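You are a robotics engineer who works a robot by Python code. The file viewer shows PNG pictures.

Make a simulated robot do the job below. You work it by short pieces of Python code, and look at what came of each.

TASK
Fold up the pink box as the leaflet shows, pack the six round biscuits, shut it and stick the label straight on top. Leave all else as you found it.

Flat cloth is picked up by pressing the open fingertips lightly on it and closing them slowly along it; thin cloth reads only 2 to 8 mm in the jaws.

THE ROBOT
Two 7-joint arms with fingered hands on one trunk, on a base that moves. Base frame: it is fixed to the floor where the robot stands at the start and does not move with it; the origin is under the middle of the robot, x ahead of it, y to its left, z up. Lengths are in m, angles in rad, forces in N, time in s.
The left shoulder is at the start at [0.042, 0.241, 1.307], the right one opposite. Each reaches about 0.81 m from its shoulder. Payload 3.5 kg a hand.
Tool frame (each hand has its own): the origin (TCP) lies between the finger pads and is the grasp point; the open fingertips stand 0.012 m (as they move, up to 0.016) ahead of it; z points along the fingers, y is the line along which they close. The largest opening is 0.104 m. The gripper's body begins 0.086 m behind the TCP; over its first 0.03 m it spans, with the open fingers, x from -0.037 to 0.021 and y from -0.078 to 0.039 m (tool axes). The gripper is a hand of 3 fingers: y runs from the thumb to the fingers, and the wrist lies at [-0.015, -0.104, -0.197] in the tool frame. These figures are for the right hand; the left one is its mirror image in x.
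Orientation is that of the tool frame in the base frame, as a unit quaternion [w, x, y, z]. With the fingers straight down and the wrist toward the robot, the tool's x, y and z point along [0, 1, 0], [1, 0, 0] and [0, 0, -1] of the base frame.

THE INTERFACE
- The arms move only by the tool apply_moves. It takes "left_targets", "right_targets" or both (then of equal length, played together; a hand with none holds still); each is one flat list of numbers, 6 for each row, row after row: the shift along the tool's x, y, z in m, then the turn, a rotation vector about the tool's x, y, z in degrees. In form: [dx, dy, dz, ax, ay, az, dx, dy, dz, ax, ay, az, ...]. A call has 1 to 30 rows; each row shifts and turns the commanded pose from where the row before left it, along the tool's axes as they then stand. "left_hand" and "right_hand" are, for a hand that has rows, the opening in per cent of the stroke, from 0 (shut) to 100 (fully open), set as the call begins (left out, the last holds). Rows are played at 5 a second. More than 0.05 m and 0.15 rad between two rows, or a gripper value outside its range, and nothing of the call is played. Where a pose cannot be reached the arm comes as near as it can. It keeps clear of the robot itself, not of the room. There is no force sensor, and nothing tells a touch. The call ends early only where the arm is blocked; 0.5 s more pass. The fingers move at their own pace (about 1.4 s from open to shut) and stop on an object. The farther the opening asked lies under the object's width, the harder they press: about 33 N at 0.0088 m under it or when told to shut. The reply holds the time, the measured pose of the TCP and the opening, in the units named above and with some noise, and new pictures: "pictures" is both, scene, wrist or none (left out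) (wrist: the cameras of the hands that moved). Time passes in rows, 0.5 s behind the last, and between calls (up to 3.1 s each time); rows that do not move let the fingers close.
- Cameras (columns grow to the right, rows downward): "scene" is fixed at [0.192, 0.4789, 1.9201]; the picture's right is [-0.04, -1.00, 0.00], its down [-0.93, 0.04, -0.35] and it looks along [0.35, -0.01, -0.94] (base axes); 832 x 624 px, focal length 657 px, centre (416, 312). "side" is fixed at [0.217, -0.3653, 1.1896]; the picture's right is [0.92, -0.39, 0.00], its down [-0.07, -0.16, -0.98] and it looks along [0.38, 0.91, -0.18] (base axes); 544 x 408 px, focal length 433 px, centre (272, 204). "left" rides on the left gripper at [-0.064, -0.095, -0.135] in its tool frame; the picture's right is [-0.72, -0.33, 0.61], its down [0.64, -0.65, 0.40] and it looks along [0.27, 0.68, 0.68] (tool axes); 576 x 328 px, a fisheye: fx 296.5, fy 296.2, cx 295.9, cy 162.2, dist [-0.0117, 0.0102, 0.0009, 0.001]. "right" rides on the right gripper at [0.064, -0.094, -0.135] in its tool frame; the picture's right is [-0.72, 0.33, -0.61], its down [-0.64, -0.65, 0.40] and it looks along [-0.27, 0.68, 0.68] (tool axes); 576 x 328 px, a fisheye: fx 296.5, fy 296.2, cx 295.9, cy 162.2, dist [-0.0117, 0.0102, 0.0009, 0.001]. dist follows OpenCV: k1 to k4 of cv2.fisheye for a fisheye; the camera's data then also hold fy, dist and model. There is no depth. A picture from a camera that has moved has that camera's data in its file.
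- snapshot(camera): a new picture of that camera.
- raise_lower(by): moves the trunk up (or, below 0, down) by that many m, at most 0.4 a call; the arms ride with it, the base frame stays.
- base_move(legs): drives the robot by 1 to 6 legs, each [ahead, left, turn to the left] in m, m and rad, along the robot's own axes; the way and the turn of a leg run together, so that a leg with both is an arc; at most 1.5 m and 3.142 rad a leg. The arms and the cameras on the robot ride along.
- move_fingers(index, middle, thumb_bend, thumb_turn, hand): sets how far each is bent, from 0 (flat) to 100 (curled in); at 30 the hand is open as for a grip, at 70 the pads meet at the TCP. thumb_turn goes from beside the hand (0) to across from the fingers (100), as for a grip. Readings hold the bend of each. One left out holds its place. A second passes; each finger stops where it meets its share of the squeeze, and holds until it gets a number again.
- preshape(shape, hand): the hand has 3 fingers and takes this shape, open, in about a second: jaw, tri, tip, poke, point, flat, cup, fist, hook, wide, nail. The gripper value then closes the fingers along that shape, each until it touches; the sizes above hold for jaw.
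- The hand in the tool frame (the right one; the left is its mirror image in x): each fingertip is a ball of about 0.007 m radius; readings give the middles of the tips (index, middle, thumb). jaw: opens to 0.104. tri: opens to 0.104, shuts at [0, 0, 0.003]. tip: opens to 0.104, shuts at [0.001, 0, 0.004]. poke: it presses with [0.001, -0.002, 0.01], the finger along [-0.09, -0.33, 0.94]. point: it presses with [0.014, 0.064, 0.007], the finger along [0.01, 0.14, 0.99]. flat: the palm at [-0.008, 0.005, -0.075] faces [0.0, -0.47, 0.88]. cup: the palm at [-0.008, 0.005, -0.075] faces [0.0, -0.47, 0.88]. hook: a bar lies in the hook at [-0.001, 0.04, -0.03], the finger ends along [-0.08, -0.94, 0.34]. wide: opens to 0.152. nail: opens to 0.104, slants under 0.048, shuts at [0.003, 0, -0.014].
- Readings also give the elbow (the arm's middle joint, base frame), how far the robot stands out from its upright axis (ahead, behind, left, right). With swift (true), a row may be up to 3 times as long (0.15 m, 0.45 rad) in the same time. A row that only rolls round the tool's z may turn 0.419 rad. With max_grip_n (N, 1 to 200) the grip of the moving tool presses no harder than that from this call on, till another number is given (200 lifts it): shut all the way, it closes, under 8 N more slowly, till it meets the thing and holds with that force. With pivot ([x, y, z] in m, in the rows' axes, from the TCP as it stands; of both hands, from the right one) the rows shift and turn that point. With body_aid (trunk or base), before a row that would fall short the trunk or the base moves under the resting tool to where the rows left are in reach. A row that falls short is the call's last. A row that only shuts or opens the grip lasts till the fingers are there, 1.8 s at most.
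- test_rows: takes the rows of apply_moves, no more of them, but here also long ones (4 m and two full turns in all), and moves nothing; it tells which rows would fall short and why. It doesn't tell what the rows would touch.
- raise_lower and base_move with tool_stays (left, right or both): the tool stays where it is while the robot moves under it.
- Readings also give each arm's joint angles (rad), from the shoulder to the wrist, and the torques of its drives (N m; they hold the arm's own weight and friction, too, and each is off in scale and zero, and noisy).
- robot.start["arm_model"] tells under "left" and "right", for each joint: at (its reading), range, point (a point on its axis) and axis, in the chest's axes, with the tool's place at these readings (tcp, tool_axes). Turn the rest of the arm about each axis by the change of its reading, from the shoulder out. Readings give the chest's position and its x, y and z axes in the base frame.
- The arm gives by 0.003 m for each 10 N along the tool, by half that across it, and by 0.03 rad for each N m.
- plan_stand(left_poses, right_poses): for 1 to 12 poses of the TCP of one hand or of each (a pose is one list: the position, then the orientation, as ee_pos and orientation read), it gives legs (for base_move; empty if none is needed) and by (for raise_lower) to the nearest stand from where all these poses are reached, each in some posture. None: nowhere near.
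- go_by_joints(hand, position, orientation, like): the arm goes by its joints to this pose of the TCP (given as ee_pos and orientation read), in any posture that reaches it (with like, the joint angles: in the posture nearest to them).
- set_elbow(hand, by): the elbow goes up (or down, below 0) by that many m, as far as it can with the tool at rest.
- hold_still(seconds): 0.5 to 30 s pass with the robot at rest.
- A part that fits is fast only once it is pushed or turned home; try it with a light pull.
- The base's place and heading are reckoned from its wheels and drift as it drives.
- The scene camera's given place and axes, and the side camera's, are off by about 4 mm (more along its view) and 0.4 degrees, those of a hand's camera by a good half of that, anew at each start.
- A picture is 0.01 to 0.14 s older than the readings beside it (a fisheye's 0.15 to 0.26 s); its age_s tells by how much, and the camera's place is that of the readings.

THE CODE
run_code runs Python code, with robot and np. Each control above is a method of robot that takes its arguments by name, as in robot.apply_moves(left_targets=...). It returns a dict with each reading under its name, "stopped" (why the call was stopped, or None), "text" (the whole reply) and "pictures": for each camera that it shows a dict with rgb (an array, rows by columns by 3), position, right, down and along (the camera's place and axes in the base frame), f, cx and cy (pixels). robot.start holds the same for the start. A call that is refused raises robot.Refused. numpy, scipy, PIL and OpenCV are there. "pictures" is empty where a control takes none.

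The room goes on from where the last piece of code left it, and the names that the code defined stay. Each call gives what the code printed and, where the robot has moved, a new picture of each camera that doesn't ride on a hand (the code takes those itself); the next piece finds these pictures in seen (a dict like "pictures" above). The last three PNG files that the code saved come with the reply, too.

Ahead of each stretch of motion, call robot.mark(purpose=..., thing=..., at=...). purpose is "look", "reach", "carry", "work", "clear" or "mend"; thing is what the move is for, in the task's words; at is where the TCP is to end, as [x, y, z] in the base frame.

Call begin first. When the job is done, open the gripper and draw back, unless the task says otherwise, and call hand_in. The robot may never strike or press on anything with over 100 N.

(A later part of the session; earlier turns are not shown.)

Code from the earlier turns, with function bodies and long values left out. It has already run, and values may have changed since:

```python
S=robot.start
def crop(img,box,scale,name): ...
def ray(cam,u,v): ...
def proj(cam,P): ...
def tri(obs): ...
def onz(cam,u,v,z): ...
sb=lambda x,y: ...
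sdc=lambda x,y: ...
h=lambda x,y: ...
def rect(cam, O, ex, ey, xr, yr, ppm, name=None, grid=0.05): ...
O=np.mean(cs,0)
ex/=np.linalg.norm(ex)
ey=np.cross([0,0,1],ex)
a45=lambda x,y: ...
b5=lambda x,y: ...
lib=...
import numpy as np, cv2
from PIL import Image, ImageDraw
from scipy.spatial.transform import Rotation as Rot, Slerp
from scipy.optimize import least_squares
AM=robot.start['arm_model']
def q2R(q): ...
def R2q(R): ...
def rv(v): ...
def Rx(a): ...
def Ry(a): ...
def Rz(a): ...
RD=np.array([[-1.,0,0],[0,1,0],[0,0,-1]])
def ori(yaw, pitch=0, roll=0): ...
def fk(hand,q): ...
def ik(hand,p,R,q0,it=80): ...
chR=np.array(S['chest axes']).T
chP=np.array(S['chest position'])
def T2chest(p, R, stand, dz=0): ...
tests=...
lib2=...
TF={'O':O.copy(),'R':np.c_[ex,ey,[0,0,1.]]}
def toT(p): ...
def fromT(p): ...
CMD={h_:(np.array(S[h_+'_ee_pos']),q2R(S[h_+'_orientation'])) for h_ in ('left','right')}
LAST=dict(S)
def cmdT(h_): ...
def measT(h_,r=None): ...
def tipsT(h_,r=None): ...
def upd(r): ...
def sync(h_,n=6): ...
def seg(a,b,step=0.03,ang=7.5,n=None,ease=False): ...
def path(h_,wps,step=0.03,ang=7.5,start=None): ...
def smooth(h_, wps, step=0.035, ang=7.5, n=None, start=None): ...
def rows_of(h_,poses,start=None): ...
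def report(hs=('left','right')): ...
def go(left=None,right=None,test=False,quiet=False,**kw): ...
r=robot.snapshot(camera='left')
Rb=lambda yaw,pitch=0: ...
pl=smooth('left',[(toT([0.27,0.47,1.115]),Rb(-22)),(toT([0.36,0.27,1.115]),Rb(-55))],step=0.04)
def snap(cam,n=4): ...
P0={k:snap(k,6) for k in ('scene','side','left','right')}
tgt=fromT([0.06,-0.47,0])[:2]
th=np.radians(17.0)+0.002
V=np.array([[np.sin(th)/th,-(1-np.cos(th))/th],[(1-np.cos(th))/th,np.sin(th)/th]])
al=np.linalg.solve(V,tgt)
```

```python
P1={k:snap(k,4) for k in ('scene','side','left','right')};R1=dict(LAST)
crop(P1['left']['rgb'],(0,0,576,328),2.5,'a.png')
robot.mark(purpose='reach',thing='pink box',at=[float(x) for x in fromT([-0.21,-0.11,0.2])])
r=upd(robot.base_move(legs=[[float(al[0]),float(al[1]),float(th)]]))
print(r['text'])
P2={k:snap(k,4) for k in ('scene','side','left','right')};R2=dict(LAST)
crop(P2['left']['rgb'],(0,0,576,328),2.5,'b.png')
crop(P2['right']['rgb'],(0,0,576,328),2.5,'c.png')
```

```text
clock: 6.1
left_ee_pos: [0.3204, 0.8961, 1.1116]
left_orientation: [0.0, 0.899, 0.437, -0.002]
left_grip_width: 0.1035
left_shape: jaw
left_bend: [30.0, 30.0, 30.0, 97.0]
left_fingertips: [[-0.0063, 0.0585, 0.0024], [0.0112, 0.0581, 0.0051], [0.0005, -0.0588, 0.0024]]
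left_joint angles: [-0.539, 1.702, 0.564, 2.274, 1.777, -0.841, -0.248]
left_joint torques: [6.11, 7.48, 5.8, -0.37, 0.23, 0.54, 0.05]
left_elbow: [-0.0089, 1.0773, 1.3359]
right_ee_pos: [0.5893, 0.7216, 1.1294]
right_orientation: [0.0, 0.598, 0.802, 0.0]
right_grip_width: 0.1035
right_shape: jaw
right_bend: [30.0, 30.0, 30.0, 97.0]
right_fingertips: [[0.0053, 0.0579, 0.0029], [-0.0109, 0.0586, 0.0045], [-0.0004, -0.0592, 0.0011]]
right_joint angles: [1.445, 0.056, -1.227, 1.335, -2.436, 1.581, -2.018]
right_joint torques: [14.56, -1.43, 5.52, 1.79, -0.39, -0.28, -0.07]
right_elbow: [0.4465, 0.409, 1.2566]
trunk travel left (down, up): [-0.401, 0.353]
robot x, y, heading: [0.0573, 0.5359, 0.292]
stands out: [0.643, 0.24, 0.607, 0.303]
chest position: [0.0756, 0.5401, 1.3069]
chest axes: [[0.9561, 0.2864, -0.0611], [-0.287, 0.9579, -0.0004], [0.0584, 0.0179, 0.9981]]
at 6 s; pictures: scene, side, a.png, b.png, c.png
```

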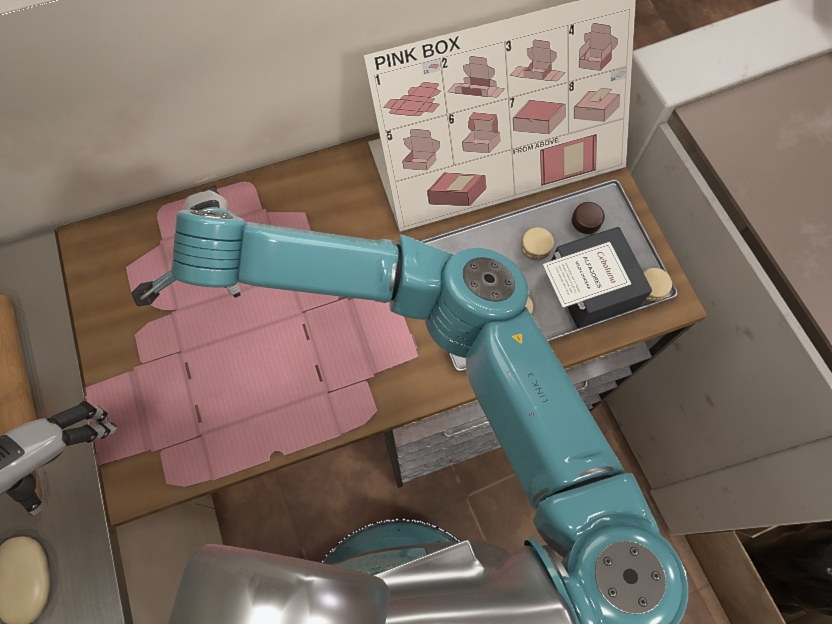

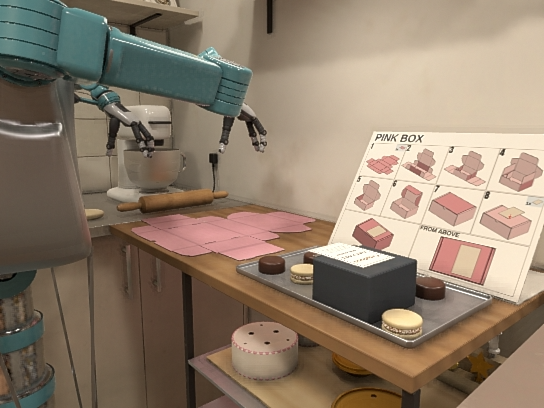

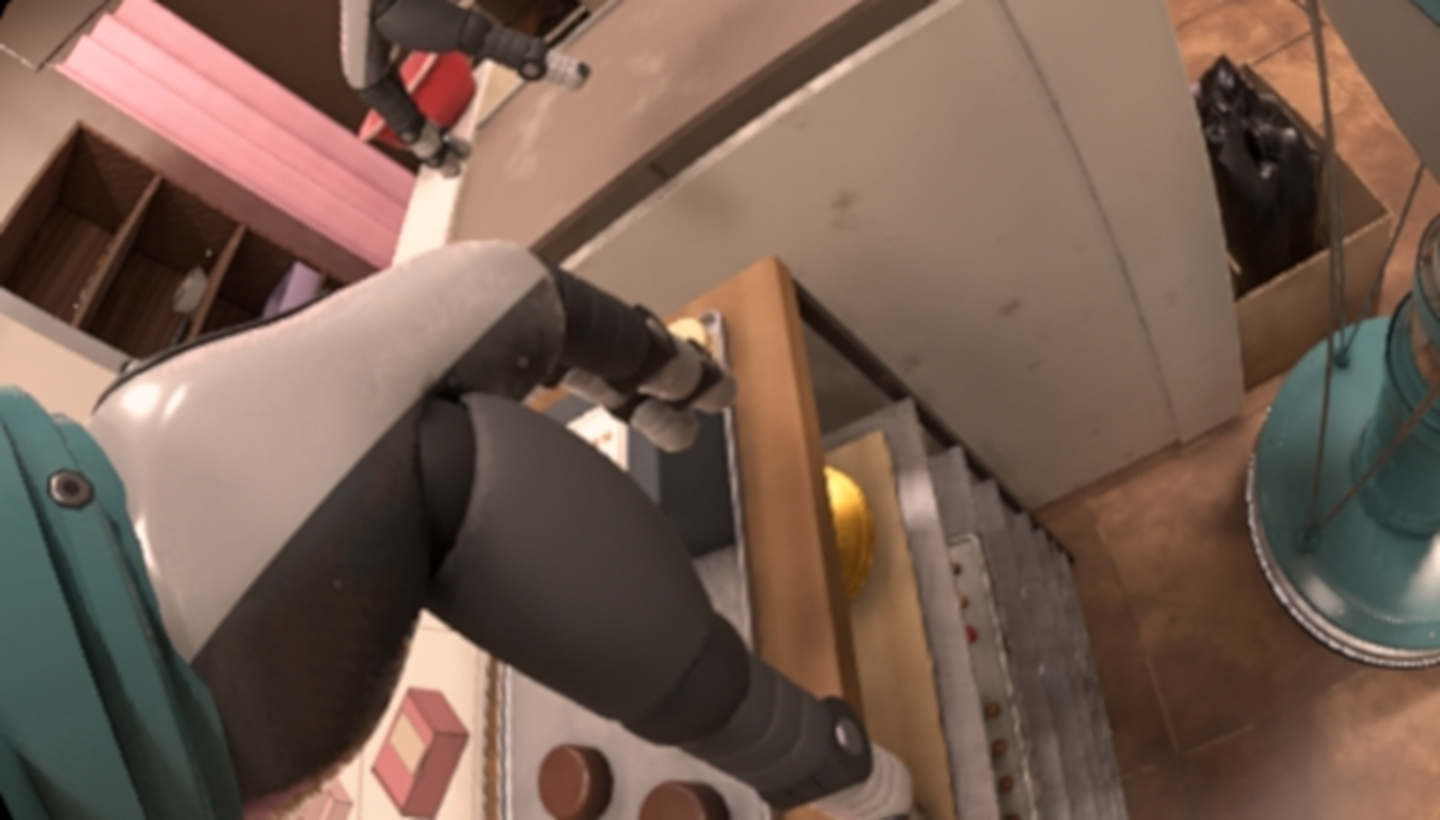

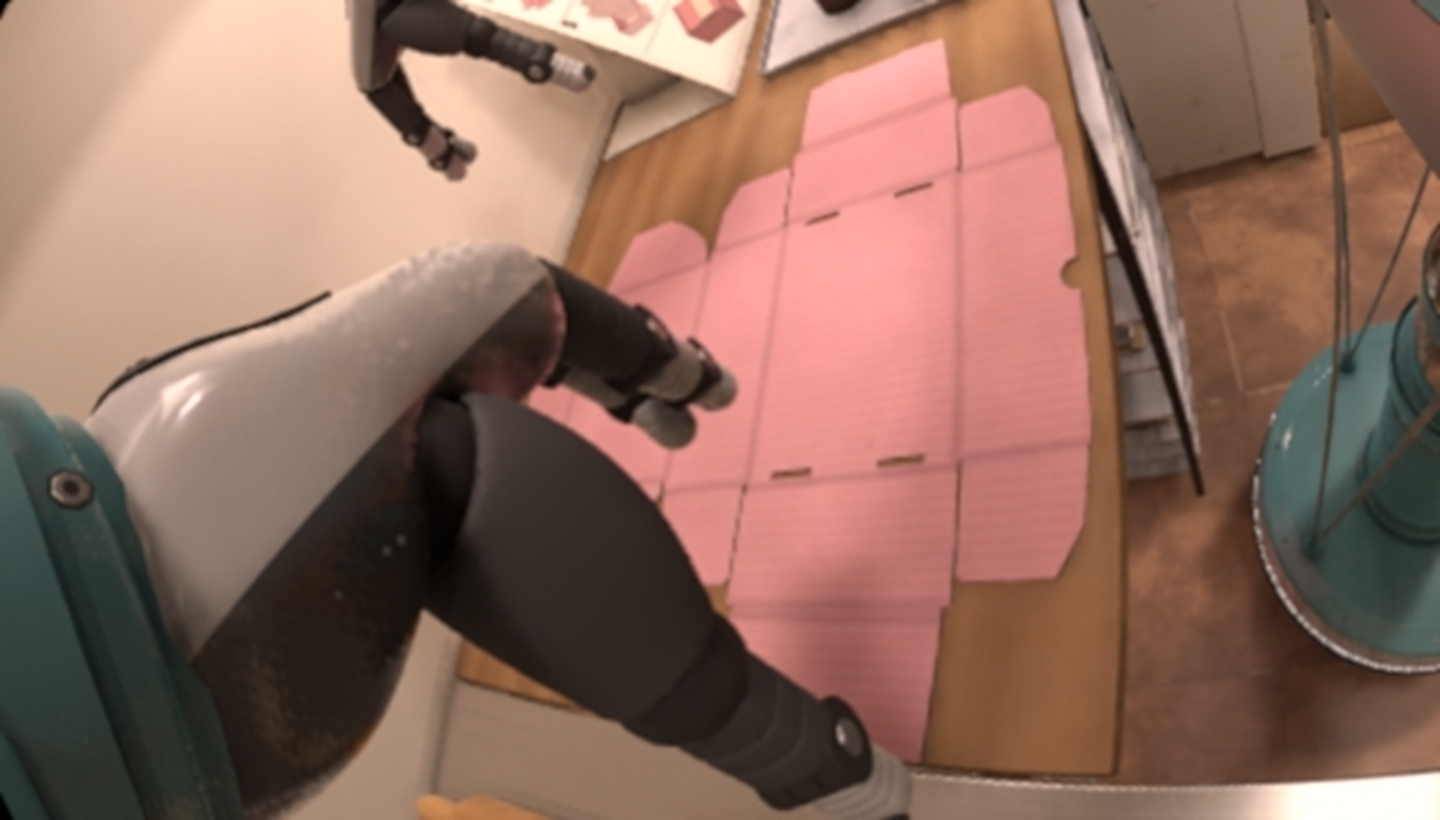

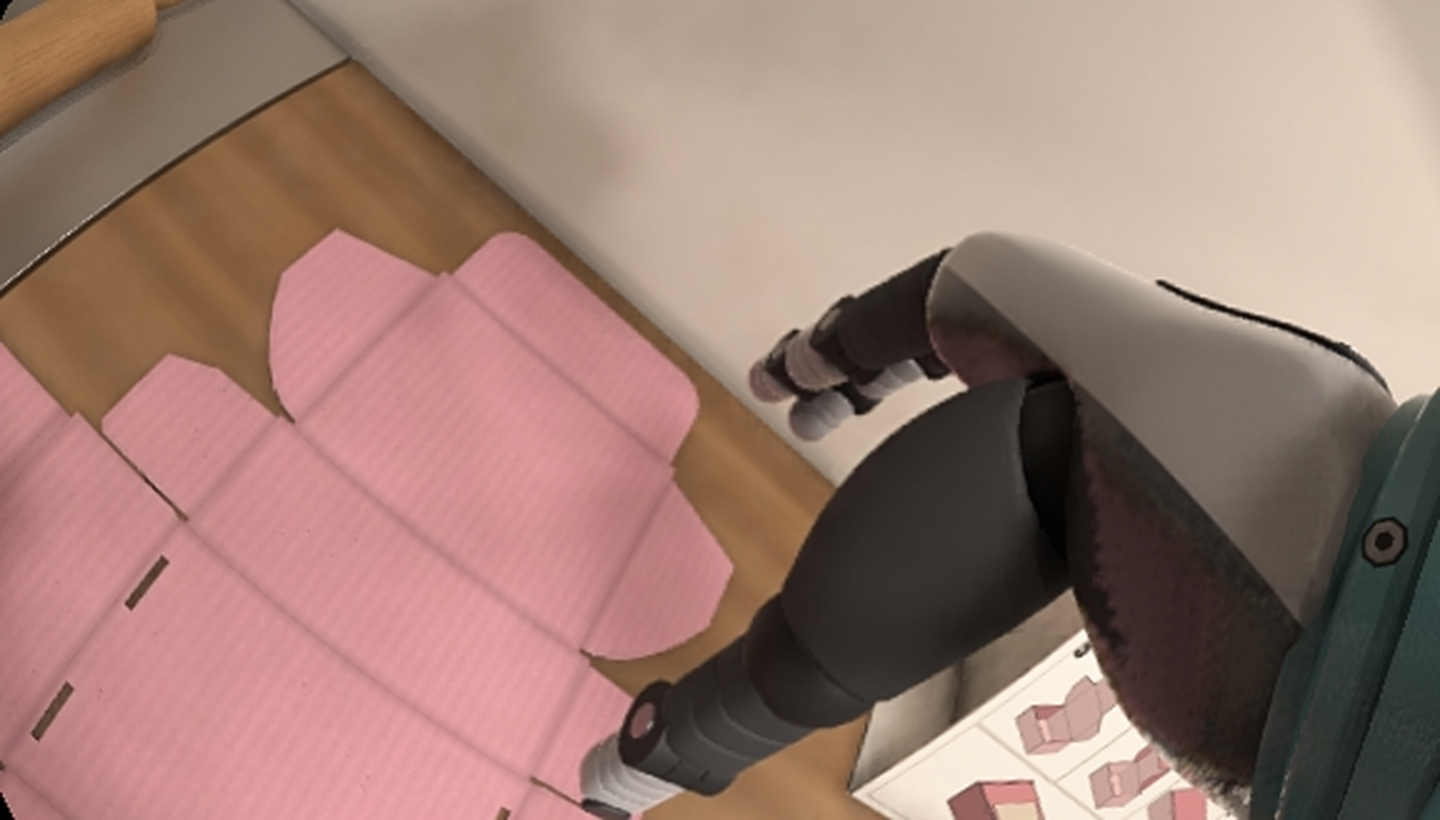

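```python
lib3=r'''
from scipy.ndimage import map_coordinates, gaussian_filter
def mir(P): return [(-x,y) for x,y in P]
def mry(P): return [(x,-y) for x,y in P]
ear=[(100.7,73),(162.5,73),(165.7,76),(165.7,124.7),(140.5,138),(100.7,140.5)]
flap=[(93,145.7),(104,147.5),(115,152.5),(126,161),(137,173),(147,187),(156.8,203),(156.8,250),(93,272.5)]
outer=[(102,-70.8),(177.7,-70.8),(177.7,70.8),(102,70.8)]
ridge=[(177.7,-67),(184.5,-67),(184.5,67),(177.7,67)]
inner=[(184.5,-66.8),(255.6,-63.8),(255.6,-49),(258.5,-47),(258.5,-26),(255.6,-24),(255.6,24),(258.5,26),(258.5,47),(255.6,49),(255.6,63.8),(184.5,66.8)]
tuck=[(88,279),(88,325),(85,336),(77,343.5),(66,346.5),(-66,346.5),(-77,343.5),(-85,336),(-88,325),(-88,279)]
# name: parent, hinge point, hinge axis (positive = valley), polygon
PAN={'base':(None,None,None,[(-102,-70),(102,-70),(102,70),(-102,70)]),
'F':('base',(0,-70),(-1,0),[(-100.7,-70),(-100.7,-142.7),(-11,-142.7),(-8,-135),(0,-131.7),(8,-135),(11,-142.7),(100.7,-142.7),(100.7,-70)]),
'B':('base',(0,70),(1,0),[(-100.7,70),(100.7,70),(100.7,143),(-100.7,143)]),
'L':('B',(0,143),(1,0),[(-93,143),(93,143),(93,279),(-93,279)]),
'T':('L',(0,279),(1,0),tuck)}
for s_,f_,sg in (('r',lambda P:P,1),('l',mir,-1)):
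    PAN['eF'+s_]=('F',(sg*100.7,0),(0,-sg),f_(mry(ear)))
    PAN['eB'+s_]=('B',(sg*100.7,0),(0,-sg),f_(ear))
    PAN['f'+s_]=('L',(sg*93,0),(0,-sg),f_(flap))
    PAN['O'+s_]=('base',(sg*102,0),(0,-sg),f_(outer))
    PAN['R'+s_]=('O'+s_,(sg*177.7,0),(0,-sg),f_(ridge))
    PAN['I'+s_]=('R'+s_,(sg*184.5,0),(0,-sg),f_(inner))
BX={'x':0.,'y':0.,'yaw':0.}
def xforms(st):
    X={'base':(Rz(st.get('yaw',0))@Rx(st.get('tx',0))@Ry(st.get('ty',0)),np.array([st.get('x',0),st.get('y',0),st.get('z',0)])/1000)}
    for k,(par,hp,ax,_) in PAN.items():
        if par is None: continue
        R0,t0=X[par];hp=np.array([hp[0],hp[1],0])/1000;Ri=rv(np.radians(st.get(k,0))*np.array([ax[0],ax[1],0.]))
        X[k]=(R0@Ri,t0+R0@(hp-Ri@hp))
    return X
def ppt(st,k,xy,dz=0):
    R,t=xforms(st)[k];return t+R@np.array([xy[0],xy[1],dz])/1000
def polys(st):
    X=xforms(st);return {k:np.c_[np.array(PAN[k][3])/1000,np.zeros(len(PAN[k][3]))]@X[k][0].T+X[k][1] for k in PAN}
CAL={k:np.zeros(6) for k in ('scene','side','left','right')}
def cal(c,name,d=None):
    d=CAL[name] if d is None else d
    R=np.c_[c['right'],c['down'],c['along']];o=dict(c)
    o['position']=c['position']+R@d[:3];o['right'],o['down'],o['along']=(R@rv(d[3:])).T
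    return o
def overlay(c,name,st,fn,box=None,sc=2.5,pts=None,only=None):
    cc=cal(c,name);H,W=c['rgb'].shape[:2];box=box or (0,0,W,H)
    im=Image.fromarray(c['rgb']).crop(box);im=im.resize((int(im.width*sc),int(im.height*sc)),Image.LANCZOS);d=ImageDraw.Draw(im,'RGBA')
    f=lambda P:[tuple(x) for x in (proj(cc,fromT(P))+.5-box[:2])*sc]
    if st is not None:
      for k,P in polys(st).items():
        if only and k not in only: continue
        Q=np.vstack([np.linspace(P[i],P[(i+1)%len(P)],8) for i in range(len(P))]);d.line(f(Q),fill=(0,255,255,170),width=1)
    if pts is not None:
        for u,v in f(np.array(pts)): d.ellipse([u-3,v-3,u+3,v+3],outline=(0,255,0,255))
    if fn: im.save(fn)
    return im
'''
exec(lib3);open('lib3.py','w').write(lib3)
# outline samples (flat)
segs=[((15,-142.7),(97,-142.7)),((105,-140.2),(137,-138.2)),((144,-136.2),(162,-126.7)),((165.7,-120),(165.7,-80)),((190,-66.6),(251,-64)),((255.6,-20),(255.6,20)),((251,64),(190,66.6)),((165.7,80),(165.7,120)),((162,126.7),(144,136.2)),((156.8,207),(156.8,246)),((152,251.7),(98,270.7)),((88,284),(88,322)),((62,346.5),(3,346.5))]
SP=[];SN=[]
for a,b in segs:
    a=np.array(a,float);b=np.array(b,float);t=(b-a)/np.linalg.norm(b-a);n=np.array([t[1],-t[0]])
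    for p in np.linspace(a,b,max(3,int(np.linalg.norm(b-a)/6))):
        for sg in (1,-1):
            if sg<0 and p[0]>255: continue
            SP.append([sg*p[0]/1000,p[1]/1000,0]);SN.append([sg*n[0],n[1],0])
SP=np.array(SP);SN=np.array(SN)
def pinkness(rgb):
    r=rgb.astype(float);return r[...,2]*1.0+0.3*r[...,0]-0.3*r[...,1]
def ispink(c): return (c[...,0]>1.15*c[...,1])&(c[...,2]>0.93*c[...,1])&(c[...,0]>120)
def iswood(c): return (c[...,2]<0.8*c[...,1])&(c[...,0]>1.15*c[...,1])&(c[...,0]>70)
def edges(c,cc,Pw,Nw,rng=8):
    u=proj(cc,Pw);T_=np.cross([0,0,1],Nw);t=proj(cc,Pw+1e-3*T_)-u;n=np.c_[t[:,1],-t[:,0]];n/=np.linalg.norm(n,axis=1)[:,None]
    n*=np.sign(np.sum(n*(proj(cc,Pw+1e-3*Nw)-u),1))[:,None]
    g=gaussian_filter(pinkness(c['rgb']),0.7);s=np.arange(-rng,rng+.01,0.1);H,W=g.shape;out=[]
    for i in range(len(u)):
        q=u[i]+s[:,None]*n[i]
        if q.min()<4 or q[:,0].max()>W-5 or q[:,1].max()>H-5: continue
        v=map_coordinates(g,[q[:,1],q[:,0]],order=3,prefilter=False);k=np.argmin(np.gradient(v));e=q[k]
        if k<3 or k>len(s)-4: continue
        a=(e-3*n[i]).round().astype(int);b=(e+3.5*n[i]).round().astype(int)
        if ispink(c['rgb'][a[1],a[0]].astype(float)) and iswood(c['rgb'][b[1],b[0]].astype(float)): out.append((i,e,n[i]))
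    return out
a=overlay(P2['left'],'left',{},'a.png',pts=np.vstack([tipsT('left'),tipsT('right')]))
a=overlay(P2['right'],'right',{},'b.png',pts=tipsT('right'))
```

```text
at 6 s; pictures: a.png, b.png
```

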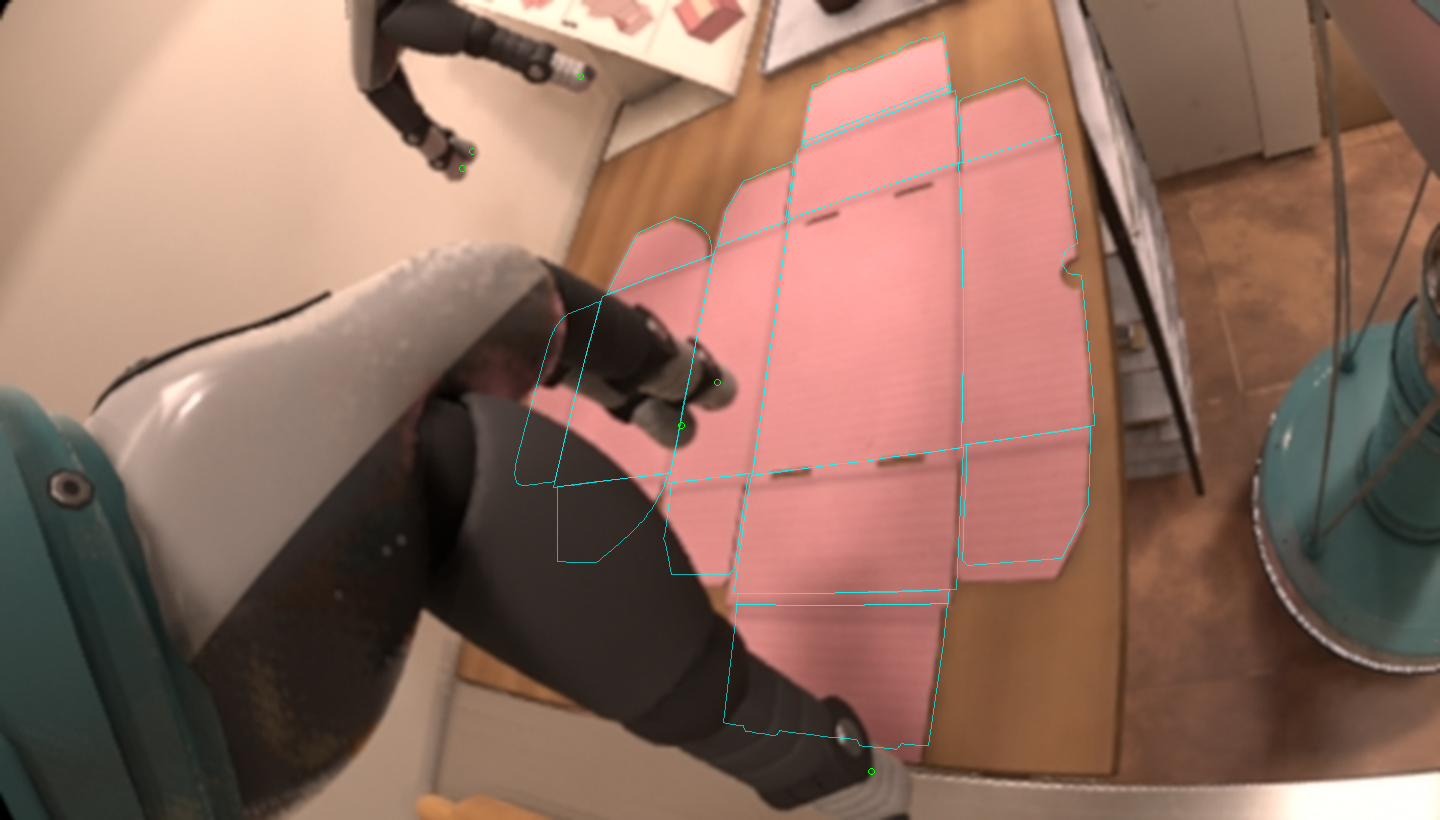

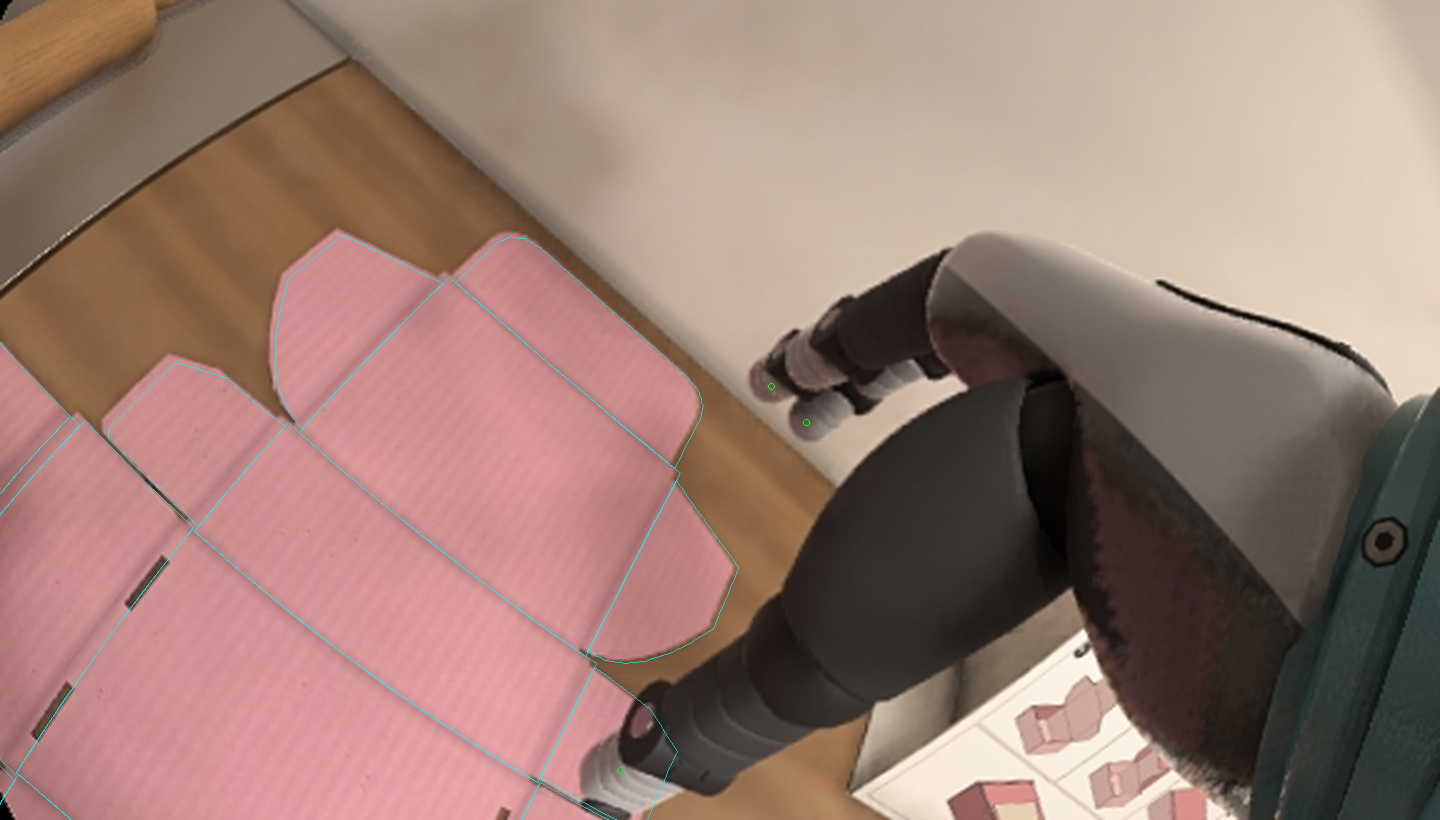

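```python
O_init=O.copy();R_init=np.c_[ex,ey,[0,0,1.]]
def tipsB(r,h_): return np.array(r[h_+'_ee_pos'])+np.array(r[h_+'_fingertips'])@q2R(r[h_+'_orientation']).T
VIEWS=[('scene',P0['scene'],0),('side',P0['side'],0),('left',P0['left'],0),('left',P2['left'],1),('right',P2['right'],1)]
TIPOBS=[('right',P2['right'],1,tipsB(R2,'right'),[h(769,382),h(810,420),h(615,772)]),
('left',P2['left'],1,tipsB(R2,'left'),[h(715,388),h(673,424),h(877,778)]),
('left',P2['left'],1,tipsB(R2,'right'),[h(466,153),h(456,168),h(581,75)]),
('side',P0['side'],0,tipsB(S,'right'),[(280+950/5.5-.5,985/5.5-.5),(280+1013/5.5-.5,1000/5.5-.5),(280+525/5.5-.5,1012/5.5-.5)])]
names=['scene','side','left','right']
def unpack(x):
    # x: T in odom (4), scale, drift(3), cams 24, per-view 6n
    Ot=O_init+R_init@x[:3];Rt=R_init@rv([0,0,x[3]]);s=1+x[4]
    return Ot,Rt,s,x[5:8],{n:x[8+6*i:14+6*i] for i,n in enumerate(names)},x[32:].reshape(-1,6)
def todo(c,dr):  # true/start frame -> odom frame after the drive
    R=rv([0,0,dr[2]]);o=dict(c);c0=np.array([0.057,0.536,0])
    o['position']=R@(c['position']-c0)+c0+[dr[0],dr[1],0]
    for k in('right','down','along'):o[k]=R@c[k]
    return o
def vcam(x,i):
    Ot,Rt,s,dr,cl,pv=unpack(x);n,c,ep=VIEWS[i]
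    cc=cal(c,n,cl[n]+(pv[i] if n in('left','right') else 0));return todo(cc,dr) if ep==0 else cc
def fit(x,rng):
    Ot,Rt,s,dr,cl,pv=unpack(x)
    E=[edges(VIEWS[i][1],vcam(x,i),Ot+s*SP@Rt.T,SN@Rt.T,rng if VIEWS[i][0]!='side' else min(rng,5)) for i in range(len(VIEWS))]
    def res(x,parts=False):
        Ot,Rt,s,dr,cl,pv=unpack(x);out=[]
        for i,e in enumerate(E):
            if not e: out.append(np.zeros(0));continue
            idx=[a[0] for a in e];u=proj(vcam(x,i),Ot+s*SP[idx]@Rt.T)
            out.append(np.sum((u-np.array([a[1] for a in e]))*np.array([a[2] for a in e]),1)/0.8)
        for n,c,ep,P,uv in TIPOBS: out.append((proj(cal(c,n,cl[n]),P)-np.array(uv)).ravel()/1.0)
        out.append(np.r_[x[4]/0.01,dr/[0.01,0.01,0.01]])
        for n in names: out.append(cl[n]/(np.array([.004,.004,.007,.007,.007,.007])*(1 if n in('scene','side') else 0.55)))
        out.append((pv/[.0004,.0004,.0004,.002,.002,.002]).ravel())
        return out if parts else np.concatenate(out)
    r=least_squares(res,x,loss='soft_l1',x_scale=0.003)
    return r.x,res(r.x,True),np.sqrt(np.diag(np.linalg.inv(r.jac.T@r.jac)))
x=np.zeros(32+6*len(VIEWS))
for rng in (10,8,4,3):
    x,pr,sdv=fit(x,rng)
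print([(len(p),round(float(np.sqrt(np.mean(p**2))),2)) for p in pr if len(p)])
print('T',x[:5]*1000,'+-',sdv[:5]*1000,'drift',x[5:8]*1000)
for i,n in enumerate(names): print(n,x[8+6*i:14+6*i]*1000)
print([p.round(1) for p in pr[len(VIEWS):len(VIEWS)+4]])
```

```text
[(178, 0.15), (129, 0.27), (90, 0.12), (112, 0.2), (74, 0.16), (6, 0.76), (6, 1.58), (6, 4.45), (6, 0.39), (4, 0.28), (6, 0.57), (6, 0.33), (6, 0.66), (6, 0.46), (30, 0.21)]
T [-5.9773  0.1403  0.3706 -8.3376 -0.9234] +- [0.972  1.0166 1.1478 2.6547 2.8131] drift [ 0.0358  4.845  -2.785 ]
scene [-1.7052  3.6095 -0.5401 -0.2245  0.4587  6.8475]
side [ 0.7055 -2.2551  1.8351 -2.858   1.6596 -0.939 ]
left [-0.7085 -0.5641  2.0052  0.4862  5.176  -2.2923]
right [ 0.8206  0.722   2.6534 -0.8844 -1.5492  2.3032]
[array([ 0.4,  0.4, -1.6, -0.2,  0.6,  0.5]), array([ 0.2, -1.4,  2.7,  1.5, -1.9,  0.2]), array([-2.9,  5.9,  5.3, -6.8, -1. ,  0.4]), array([ 0.1,  0.2, -0.5,  0.4,  0.3, -0.6])]
at 6 s; pictures: none, as the robot has not moved
```

```python
TIPOBS[2]=('left',P2['left'],1,tipsB(R2,'right'),[h(456,168),h(466,153),h(581,75)])
def apply_fit(x):
    Ot,Rt,s,dr,cl,pv=unpack(x);TF['O']=Ot;TF['R']=Rt
    for n in('left','right'):CAL[n]=cl[n].copy()
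    for i,n in enumerate(('scene','side')):
        c=VIEWS[i][1];cc=vcam(x,i);R=np.c_[c['right'],c['down'],c['along']];R2_=np.c_[cc['right'],cc['down'],cc['along']]
        CAL[n]=np.r_[R.T@(cc['position']-c['position']),Rot.from_matrix(R.T@R2_).as_rotvec()]
def showfit():
    print([(len(p),round(float(np.sqrt(np.mean(p**2))),2)) for p in pr if len(p)])
    print('T',x[:5]*1000,'+-',sdv[:5]*1000,'drift',x[5:8]*1000)
    for i,n in enumerate(names): print(n,x[8+6*i:14+6*i]*1000)
for rng in (4,3): x,pr,sdv=fit(x,rng)
showfit();apply_fit(x)
for h_ in('left','right'): CMD[h_]=(np.array(LAST[h_+'_ee_pos']),q2R(LAST[h_+'_orientation']))
report()
print(toT(LAST['chest position']))
# hand joints from the side view (left hand at P1, plane x_tool=0)
overlay(P1['side'],'side',None,'a.png',box=(80,10,260,210),sc=6);
```

```text
[(178, 0.15), (128, 0.27), (90, 0.11), (112, 0.19), (74, 0.16), (6, 0.76), (6, 1.51), (6, 0.82), (6, 0.4), (4, 0.31), (6, 0.62), (6, 0.33), (6, 0.74), (6, 0.48), (30, 0.18)]
T [-5.9851 -0.0601  0.3958 -9.2111 -1.4824] +- [0.9671 0.9862 1.1193 2.5661 2.7983] drift [-0.2164  5.3345 -2.6599]
scene [-1.5822  3.7405 -0.0614 -0.2694  0.8565  7.7785]
side [ 0.3331 -2.2252  1.6492 -2.9286  2.1939 -0.8278]
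left [-0.7575 -0.4899  2.1617  1.0934  6.2468 -1.4032]
right [ 0.8202  0.6514  2.6958 -1.4705 -1.5391  2.3901]
left tcp [-204.4 -108.   199.2] err [0. 0. 0.] rot [0. 0. 0.] w 0.1035 jaw [30.0, 30.0, 30.0, 97.0]
   tips [[-153.0, -79.3, 196.7], [-163.5, -65.2, 194.0], [-252.6, -141.6, 196.9]] q [-0.54, 1.7, 0.56, 2.27, 1.78, -0.84, -0.25] elb [-472.0, -372.0, 424.0]
right tcp [ 39.2 100.4 217. ] err [0. 0. 0.] rot [0. 0. 0.] w 0.1035 jaw [30.0, 30.0, 30.0, 97.0]
   tips [[33.8, 158.3, 214.1], [50.0, 159.0, 212.5], [39.7, 41.2, 215.9]] q [1.44, 0.06, -1.23, 1.34, -2.44, 1.58, -2.02] elb [299.0, -125.0, 344.0]
[ 0.0676 -0.4437  0.3945]
at 6 s; pictures: a.png
```

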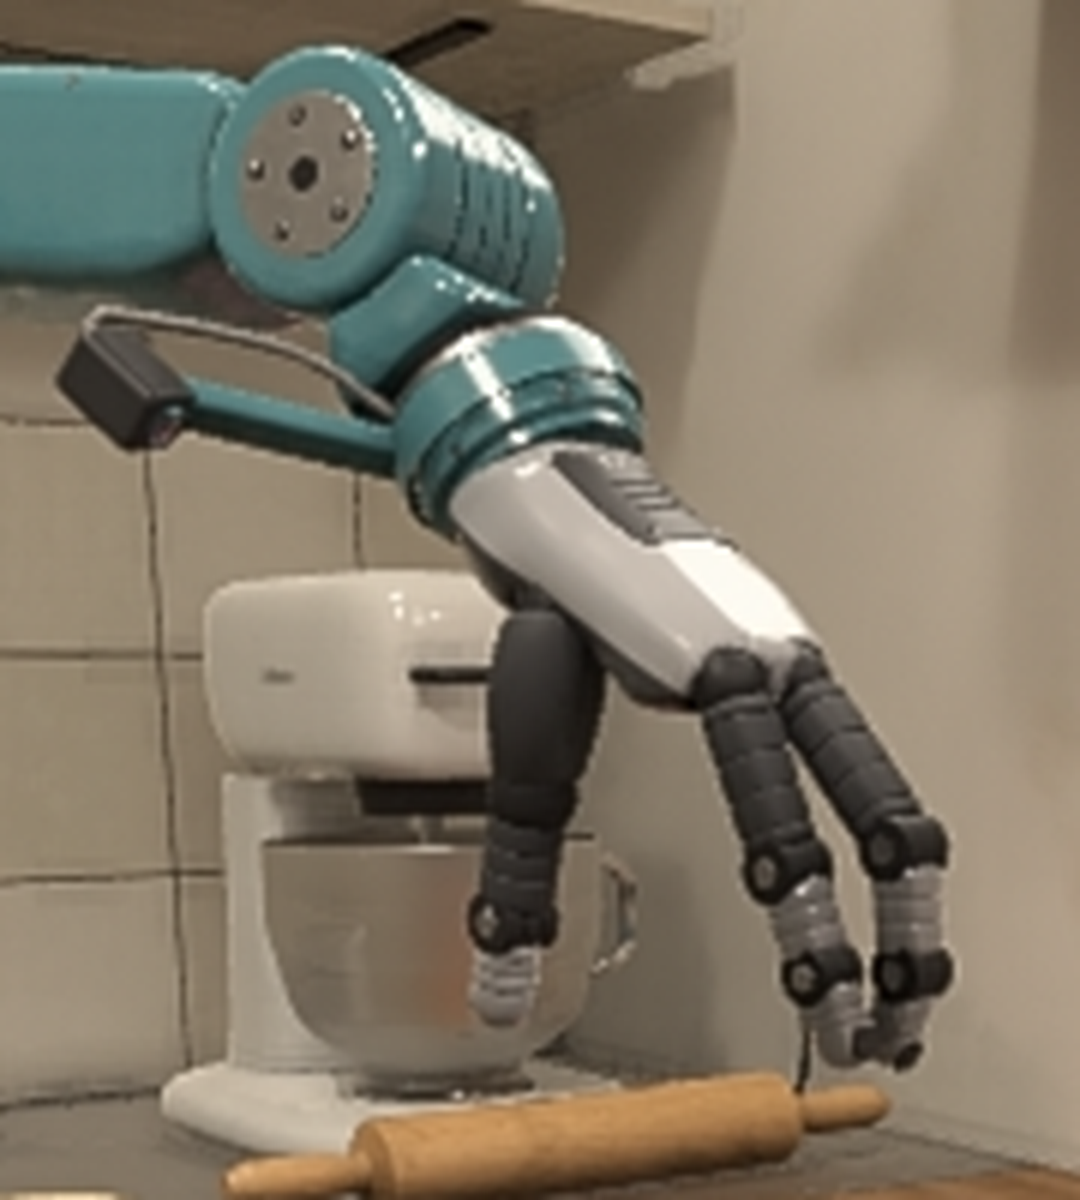

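```python
def cam_in_tool(c,r,h_):
    p=np.array(r[h_+'_ee_pos']);R=q2R(r[h_+'_orientation']);M=np.diag([-1,1,1]) if h_=='left' else np.eye(3)
    o=dict(c);o['position']=M@R.T@(c['position']-p)
    for k in('right','down','along'):o[k]=M@R.T@c[k]
    return o
sd0=cal(P0['side'],'side',x[14:20])
cA=cam_in_tool(sd0,S,'right');cB=cam_in_tool(sd0,R1,'left')
fa=lambda u,v:(280+u/5.5-.5,v/5.5-.5);fb=lambda u,v:(80+u/6-.5,10+v/6-.5)
J={'mMCP':((950,610),(810,665)),'mPIP':((1060,785),(905,843)),'mDIP':((1042,920),(915,970)),'mtip':((1013,1000),(897,1043)),
'iMCP':((860,620),(730,675)),'iPIP':((905,803),(790,868)),'iDIP':((933,918),(822,975)),'itip':((950,985),(845,1040)),
'tB':((655,530),(545,620)),'tMCP':((603,722),(530,800)),'tIP':((555,905),(513,922)),'ttip':((525,1012),(503,995)),'cam':((170,270),(125,385))}
for k,(a,b) in J.items():
    p,e=tri([(cA,*fa(*a)),(cB,*fb(*b))]);print(k,(p*1000).round(1),e)
# right-arm postures for the scoop poses
def base2chest(p,R):
    cR=np.array(LAST['chest axes']).T;return cR.T@(fromT(p)-LAST['chest position']),cR.T@TF['R']@R
def chest2T(P): return toT(np.array(LAST['chest position'])+P@np.array(LAST['chest axes']))
def ikT(h_,p,R,q0=None):
    q,e=ik(h_,*base2chest(p,R),LAST[h_+'_joint angles'] if q0 is None else q0);return q,e,chest2T(fk(h_,q)[2])
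qB=[0.6,0.6,-0.8,1.7,0.8,-1.2,0.2]
for p,R in [((0.05,-0.13,0.05),ori(0)),((0.05,-0.13,0.05),ori(20,15)),((0.05,-0.1,0.05),ori(180,-60)),((0.05,-0.1,0.05),ori(150,-60)),((0.1,0.15,0.02),ori(-90,-40)),((0.1,0.15,0.02),ori(90)),((0.1,0.2,0.02),ori(120)),((0.26,0.0,0.02),ori(90)),((0.24,0.0,0.02),ori(-90,-40))]:
    q,e,pts=ikT('right',p,R,qB);print(p,round(e,3),q.round(2),pts[3].round(2))
```

```text
mMCP [ 13.6  56.7 -81.2] [0.0028, 0.0028]
mPIP [-24.7  52.7 -42.2] [0.0002, 0.0002]
mDIP [-12.2  64.5 -13. ] [0.0, 0.0]
mtip [-9.5 61.   4.5] [0.0, 0.0]
iMCP [ 51.7  66.8 -79.4] [0.0025, 0.0025]
iPIP [  7.7  43.5 -37.4] [0.0, 0.0]
iDIP [  3.7  49.5 -12.4] [0.0003, 0.0003]
itip [ 3.8 56.   2.6] [0.0002, 0.0002]
tB [ 30.1  -9.6 -94.5] [0.0004, 0.0004]
tMCP [ 23.7 -24.5 -53.4] [0.0016, 0.0016]
tIP [  3.4 -51.2 -19.3] [0.0005, 0.0005]
ttip [ -3.3 -62.5   0.8] [0.0007, 0.0007]
cam [  68.9 -105.3 -147.8] [0.0008, 0.0008]
(0.05, -0.13, 0.05) 0.0 [ 0.14 -0.11 -0.9   2.09 -0.51 -1.77  0.68] [ 0.25 -0.38  0.1 ]
(0.05, -0.13, 0.05) 0.0 [ 0.14  0.19 -1.01  2.24 -0.39 -1.4   0.65] [ 0.34 -0.38  0.09]
(0.05, -0.1, 0.05) 0.0 [ 1.34  0.05 -1.87  1.95  0.81 -1.56 -1.13] [ 0.3  -0.14  0.3 ]
(0.05, -0.1, 0.05) 0.0 [ 1.4  -0.13 -1.89  1.68  1.04 -1.62 -0.7 ] [ 0.24 -0.14  0.32]
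(0.1, 0.15, 0.02) 0.019 [ 1.21 -0.18 -0.56  0.35  0.47 -1.45  1.93] [ 0.24 -0.15  0.29]
(0.1, 0.15, 0.02) 0.043 [ 1.29 -0.14 -0.88  0.1   1.46 -1.22 -1.56] [ 0.24 -0.14  0.31]
(0.1, 0.2, 0.02) 0.132 [ 1.26 -0.04 -0.95  0.35  1.39 -1.52 -1.82] [ 0.27 -0.14  0.3 ]
(0.26, 0.0, 0.02) 0.0 [ 0.86  0.71 -0.94  1.43  1.59 -1.24 -1.13] [ 0.49 -0.24  0.24]
(0.24, 0.0, 0.02) 0.0 [ 0.87  0.64 -0.98  1.65  1.02 -1.63  2.37] [ 0.47 -0.23  0.23]
at 6 s; pictures: none, as the robot has not moved
```

```python
def onplaneT(c,name,u,v,axis,val):
    o,d=ray(cal(c,name),u,v);o=toT(o);d=d@TF['R'];return o+d*(val-o[axis])/d[axis]
print('torso front',onplaneT(P2['side'],'side',90,250,0,0.12),onplaneT(P2['side'],'side',74,110,0,0.12))
pH=np.array([0.085,0.015,0.12]);RH=ori(72)
q,e,pts=ikT('right',pH,RH,qB);print(q,e,pts[3])
qa=np.array(LAST['right_joint angles'])
for t in np.linspace(0,1,9):
    p,R,pts,_=fk('right',qa+(q-qa)*t);print(chest2T(p).round(3),chest2T(pts[5]).round(3),chest2T(pts[3]).round(3))
qH=q
```

```text
torso front [ 0.12   -0.3206  0.0385] [ 0.12   -0.3294  0.3039]
[ 1.1255  0.4314 -1.1089  1.614   1.263  -1.1707 -0.2453] 3.4266943601705264e-16 [ 0.4099 -0.1673  0.2665]
[0.038 0.101 0.217] [ 0.053 -0.003  0.414] [ 0.297 -0.124  0.347]
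[-0.058  0.035  0.222] [0.071 0.001 0.402] [ 0.311 -0.126  0.335]
[-0.116 -0.011  0.297] [0.088 0.004 0.389] [ 0.326 -0.129  0.324]
[-0.118  0.005  0.393] [0.105 0.005 0.377] [ 0.34  -0.133  0.313]
[-0.075  0.078  0.443] [0.122 0.006 0.364] [ 0.354 -0.138  0.302]
[-0.014  0.159  0.407] [0.139 0.005 0.352] [ 0.368 -0.144  0.292]
[0.037 0.189 0.302] [0.156 0.004 0.34 ] [ 0.382 -0.151  0.283]
[0.066 0.135 0.185] [0.173 0.001 0.328] [ 0.396 -0.159  0.274]
[0.085 0.015 0.12 ] [ 0.189 -0.003  0.317] [ 0.41  -0.167  0.266]
at 6 s; pictures: none, as the robot has not moved
```

```python
def at(tip,R,off):  # pose that puts tool-frame point off at tip
    return (np.array(tip,float)-R@np.array(off),R)
offL=np.array([0.0025,0.0583,0.0038])
RL=ori(-180,-50)
wp=[((-0.12,-0.14,0.16),ori(-115,-20)),at((-0.03,-0.21,0.06),RL,offL)]
pl=smooth('left',wp,step=0.04,ang=8)
print(len(pl))
q=LAST['left_joint angles']
for p,R in pl[3::3]+[at((-0.03,-0.2,-0.015),RL,offL),at((-0.03,-0.08,0.055),RL,offL),((0.07,-0.11,0.05),ori(-180,0)),((0.07,-0.11,0.1),ori(-180,0,15))]:
    q,e,pts=ikT('left',p,R,q);print(p.round(3) if hasattr(p,'round') else p,round(e,3),q.round(2),pts[3].round(2),pts[5].round(2))
go(left=pl,test=True);
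```

```text
17
[-0.162 -0.124  0.181] 0.0 [-0.68  2.1   0.58  2.24  2.03 -0.74 -0.7 ] [-0.43 -0.3   0.5 ] [-0.23 -0.12  0.39]
[-0.13  -0.136  0.165] 0.0 [-0.85  2.32  0.75  2.22  2.04 -0.83 -0.88] [-0.38 -0.24  0.51] [-0.17 -0.11  0.39]
[-0.1   -0.148  0.149] 0.0 [-0.95  2.5   0.86  2.29  1.84 -0.87 -0.89] [-0.34 -0.2   0.51] [-0.1  -0.14  0.37]
[-0.071 -0.16   0.132] 0.026 [-1.13  2.55  1.05  2.4   1.48 -1.07 -0.83] [-0.32 -0.17  0.48] [-0.07 -0.18  0.36]
[-0.042 -0.172  0.113] 0.121 [-1.13  2.55  1.04  2.49  1.19 -1.2  -0.81] [-0.32 -0.17  0.48] [-0.07 -0.21  0.36]
[-0.032 -0.165  0.032] 0.219 [-1.13  2.55  0.83  2.48  0.81 -1.21 -0.69] [-0.33 -0.17  0.47] [-0.09 -0.21  0.32]
[-0.032 -0.045  0.102] 0.12 [-1.13  2.55  0.99  2.13  1.28 -1.07 -1.34] [-0.32 -0.17  0.48] [-0.08 -0.11  0.35]
(0.07, -0.11, 0.05) 0.286 [-1.13  2.55  1.    1.57  2.41 -1.18 -2.1 ] [-0.32 -0.17  0.48] [-0.15  0.02  0.39]
(0.07, -0.11, 0.1) 0.214 [-1.13  2.55  1.03  1.62  2.54 -1.14 -2.32] [-0.32 -0.17  0.48] [-0.13  0.02  0.4 ]
left hand would fall short: row 13, 14, 15, 16, 17 (row 13: joint 1, 2 at its end (1 is at the shoulder); short by 0.006 m and 0.052 rad; another posture of the arm reaches the last pose; with body_aid the robot looks for a place from which the rows are in reach)
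left fingertips at the last pose, as now bent (base frame): [[0.269, 0.707, 0.974], [0.274, 0.691, 0.973], [0.342, 0.723, 1.065]]
at 6 s; pictures: scene, side
```

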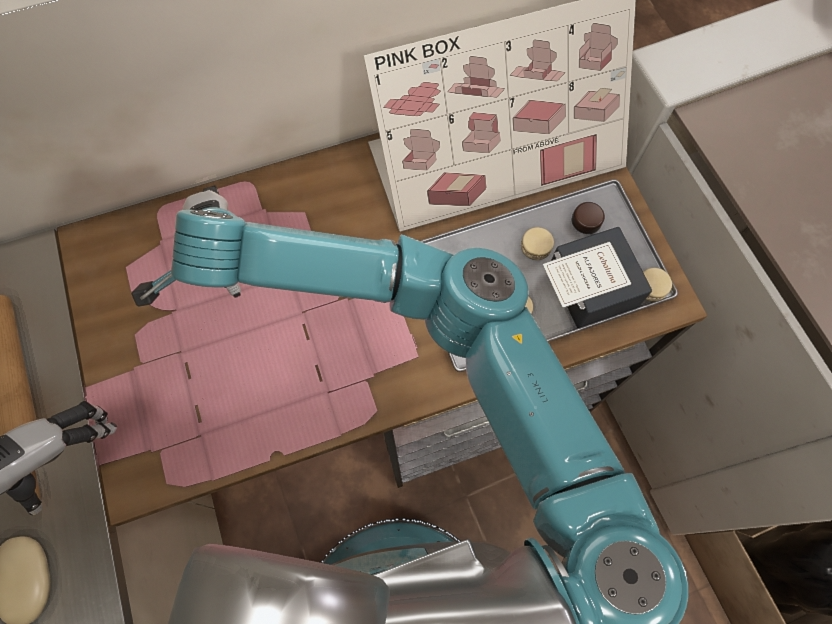

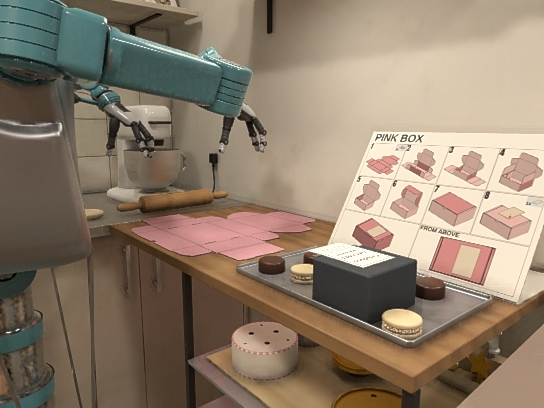

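```python
def jsim(h_,q1,n=7):
    qa=np.array(LAST[h_+'_joint angles'])
    for t in np.linspace(0,1,n):
        p,R,pts,_=fk(h_,qa+(q1-qa)*t);print('  ',chest2T(p).round(3),chest2T(pts[5]).round(3),chest2T(pts[3]).round(3))
pL,RL_=at((-0.03,-0.21,0.07),RL,offL)
qL,e,pts=ikT('left',pL,RL,[1.3,0.3,-1.8,1.9,0.8,-1.5,-1.1]);print(qL,e);jsim('left',qL)
q=qL
for p,R in [at((-0.03,-0.2,-0.015),RL,offL),at((-0.03,-0.08,0.055),RL,offL),((0.07,-0.11,0.05),ori(-180,0)),((0.07,-0.11,0.1),ori(-180,0,15)),((0,-0.05,0.01),ori(-90))]:
    q,e,pts=ikT('left',p,R,q);print(np.round(p,3),round(e,3),q.round(2),pts[3].round(2),pts[5].round(2))
```

```text
[ 1.6588  0.3718 -1.9168  2.4933  1.122  -1.4811 -0.9589] 0.004922493664659785
   [-0.204 -0.108  0.201] [-0.298 -0.156  0.398] [-0.47  -0.375  0.424]
   [-0.214 -0.132  0.163] [-0.312 -0.175  0.36 ] [-0.474 -0.403  0.364]
   [-0.161 -0.148  0.134] [-0.275 -0.175  0.325] [-0.458 -0.385  0.298]
   [-0.082 -0.163  0.126] [-0.2   -0.169  0.316] [-0.424 -0.325  0.255]
   [-0.017 -0.186  0.126] [-0.113 -0.181  0.328] [-0.376 -0.245  0.257]
   [ 0.002 -0.199  0.119] [-0.044 -0.218  0.337] [-0.319 -0.174  0.306]
   [-0.032 -0.172  0.117] [-0.016 -0.257  0.323] [-0.258 -0.134  0.391]
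[-0.032 -0.165  0.032] 0.0 [ 1.27  0.45 -1.91  2.34  0.78 -1.55 -1.15] [-0.28 -0.16  0.28] [-0.02 -0.25  0.24]
[-0.032 -0.045  0.102] 0.0 [ 1.52  0.5  -1.75  2.08  1.14 -1.43 -1.5 ] [-0.29 -0.15  0.36] [-0.02 -0.13  0.31]
[ 0.07 -0.11  0.05] 0.0 [ 1.33  0.04 -1.62  1.19  1.9  -1.67 -1.99] [-0.16 -0.14  0.3 ] [ 0.09 -0.01  0.25]
[ 0.07 -0.11  0.1 ] 0.0 [ 1.33  0.22 -1.47  1.42  1.96 -1.6  -2.04] [-0.21 -0.14  0.31] [ 0.03 -0.01  0.29]
[ 0.   -0.05  0.01] 0.0 [ 0.99  0.6  -1.29  1.64  1.46 -0.98 -0.73] [-0.32 -0.21  0.24] [-0.1  -0.03  0.21]
at 6 s; pictures: none, as the robot has not moved
```

```python
def gj(h_,p,R,like):
    r=upd(robot.go_by_joints(hand=h_,position=[float(v) for v in fromT(p)],orientation=R2q(TF['R']@R),like=[float(v) for v in like]))
    CMD[h_]=(fromT(p),TF['R']@R)
    if r['stopped']: print('STOPPED',r['stopped'])
    report((h_,));return r
def mark(purpose,thing,p): robot.mark(purpose=purpose,thing=thing,at=[float(v) for v in fromT(p)])
pL,RL_=at((-0.03,-0.185,0.045),RL,offL)
qL,e,pts=ikT('left',pL,RL,[1.3,0.3,-1.8,1.9,0.8,-1.5,-1.1]);print(qL,e)
mark('reach','pink box front wall',pL)
r=gj('left',pL,RL,qL)
if not r['stopped']:
    mark('reach','pink box base',(0.085,0.015,0.10))
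    r=gj('right',np.array([0.085,0.015,0.10]),RH,qH)
print(LAST['clock'],LAST['chest position'])
P3={k:snap(k,3) for k in ('left','right')};R3=dict(LAST)
overlay(P3['left'],'left',{},'a.png',pts=np.vstack([tipsT('left'),tipsT('right')]),sc=2)
overlay(P3['right'],'right',{},'b.png',pts=np.vstack([tipsT('left'),tipsT('right')]),sc=2);
```

```text
[ 1.5335  0.4314 -1.894   2.4059  1.0317 -1.4985 -1.1017] 3.526649751741919e-16
left tcp [ -31.7 -150.3   91.7] err [ 0.8  0.1 -0.4] rot [ 0.1 -0.1  0. ] w 0.1035 jaw [30.0, 30.0, 30.0, 97.0]
   tips [[-37.9, -186.0, 45.3], [-20.4, -183.6, 43.9], [-31.2, -110.7, 135.3]] q [1.53, 0.44, -1.89, 2.41, 1.03, -1.5, -1.1] elb [-275.0, -143.0, 351.0]
right tcp [ 85.7  15.6 100.8] err [0.7 0.6 0.8] rot [-0.1 -0.2 -0.2] w 0.1038 jaw [30.0, 30.0, 30.0, 97.0]
   tips [[29.1, 28.7, 97.7], [33.5, 44.3, 96.1], [142.1, -2.5, 99.9]] q [1.09, 0.42, -1.11, 1.59, 1.23, -1.14, -0.27] elb [412.0, -171.0, 255.0]
15.2 [0.0757, 0.5395, 1.3062]
at 15 s; pictures: scene, side, a.png, b.png
```

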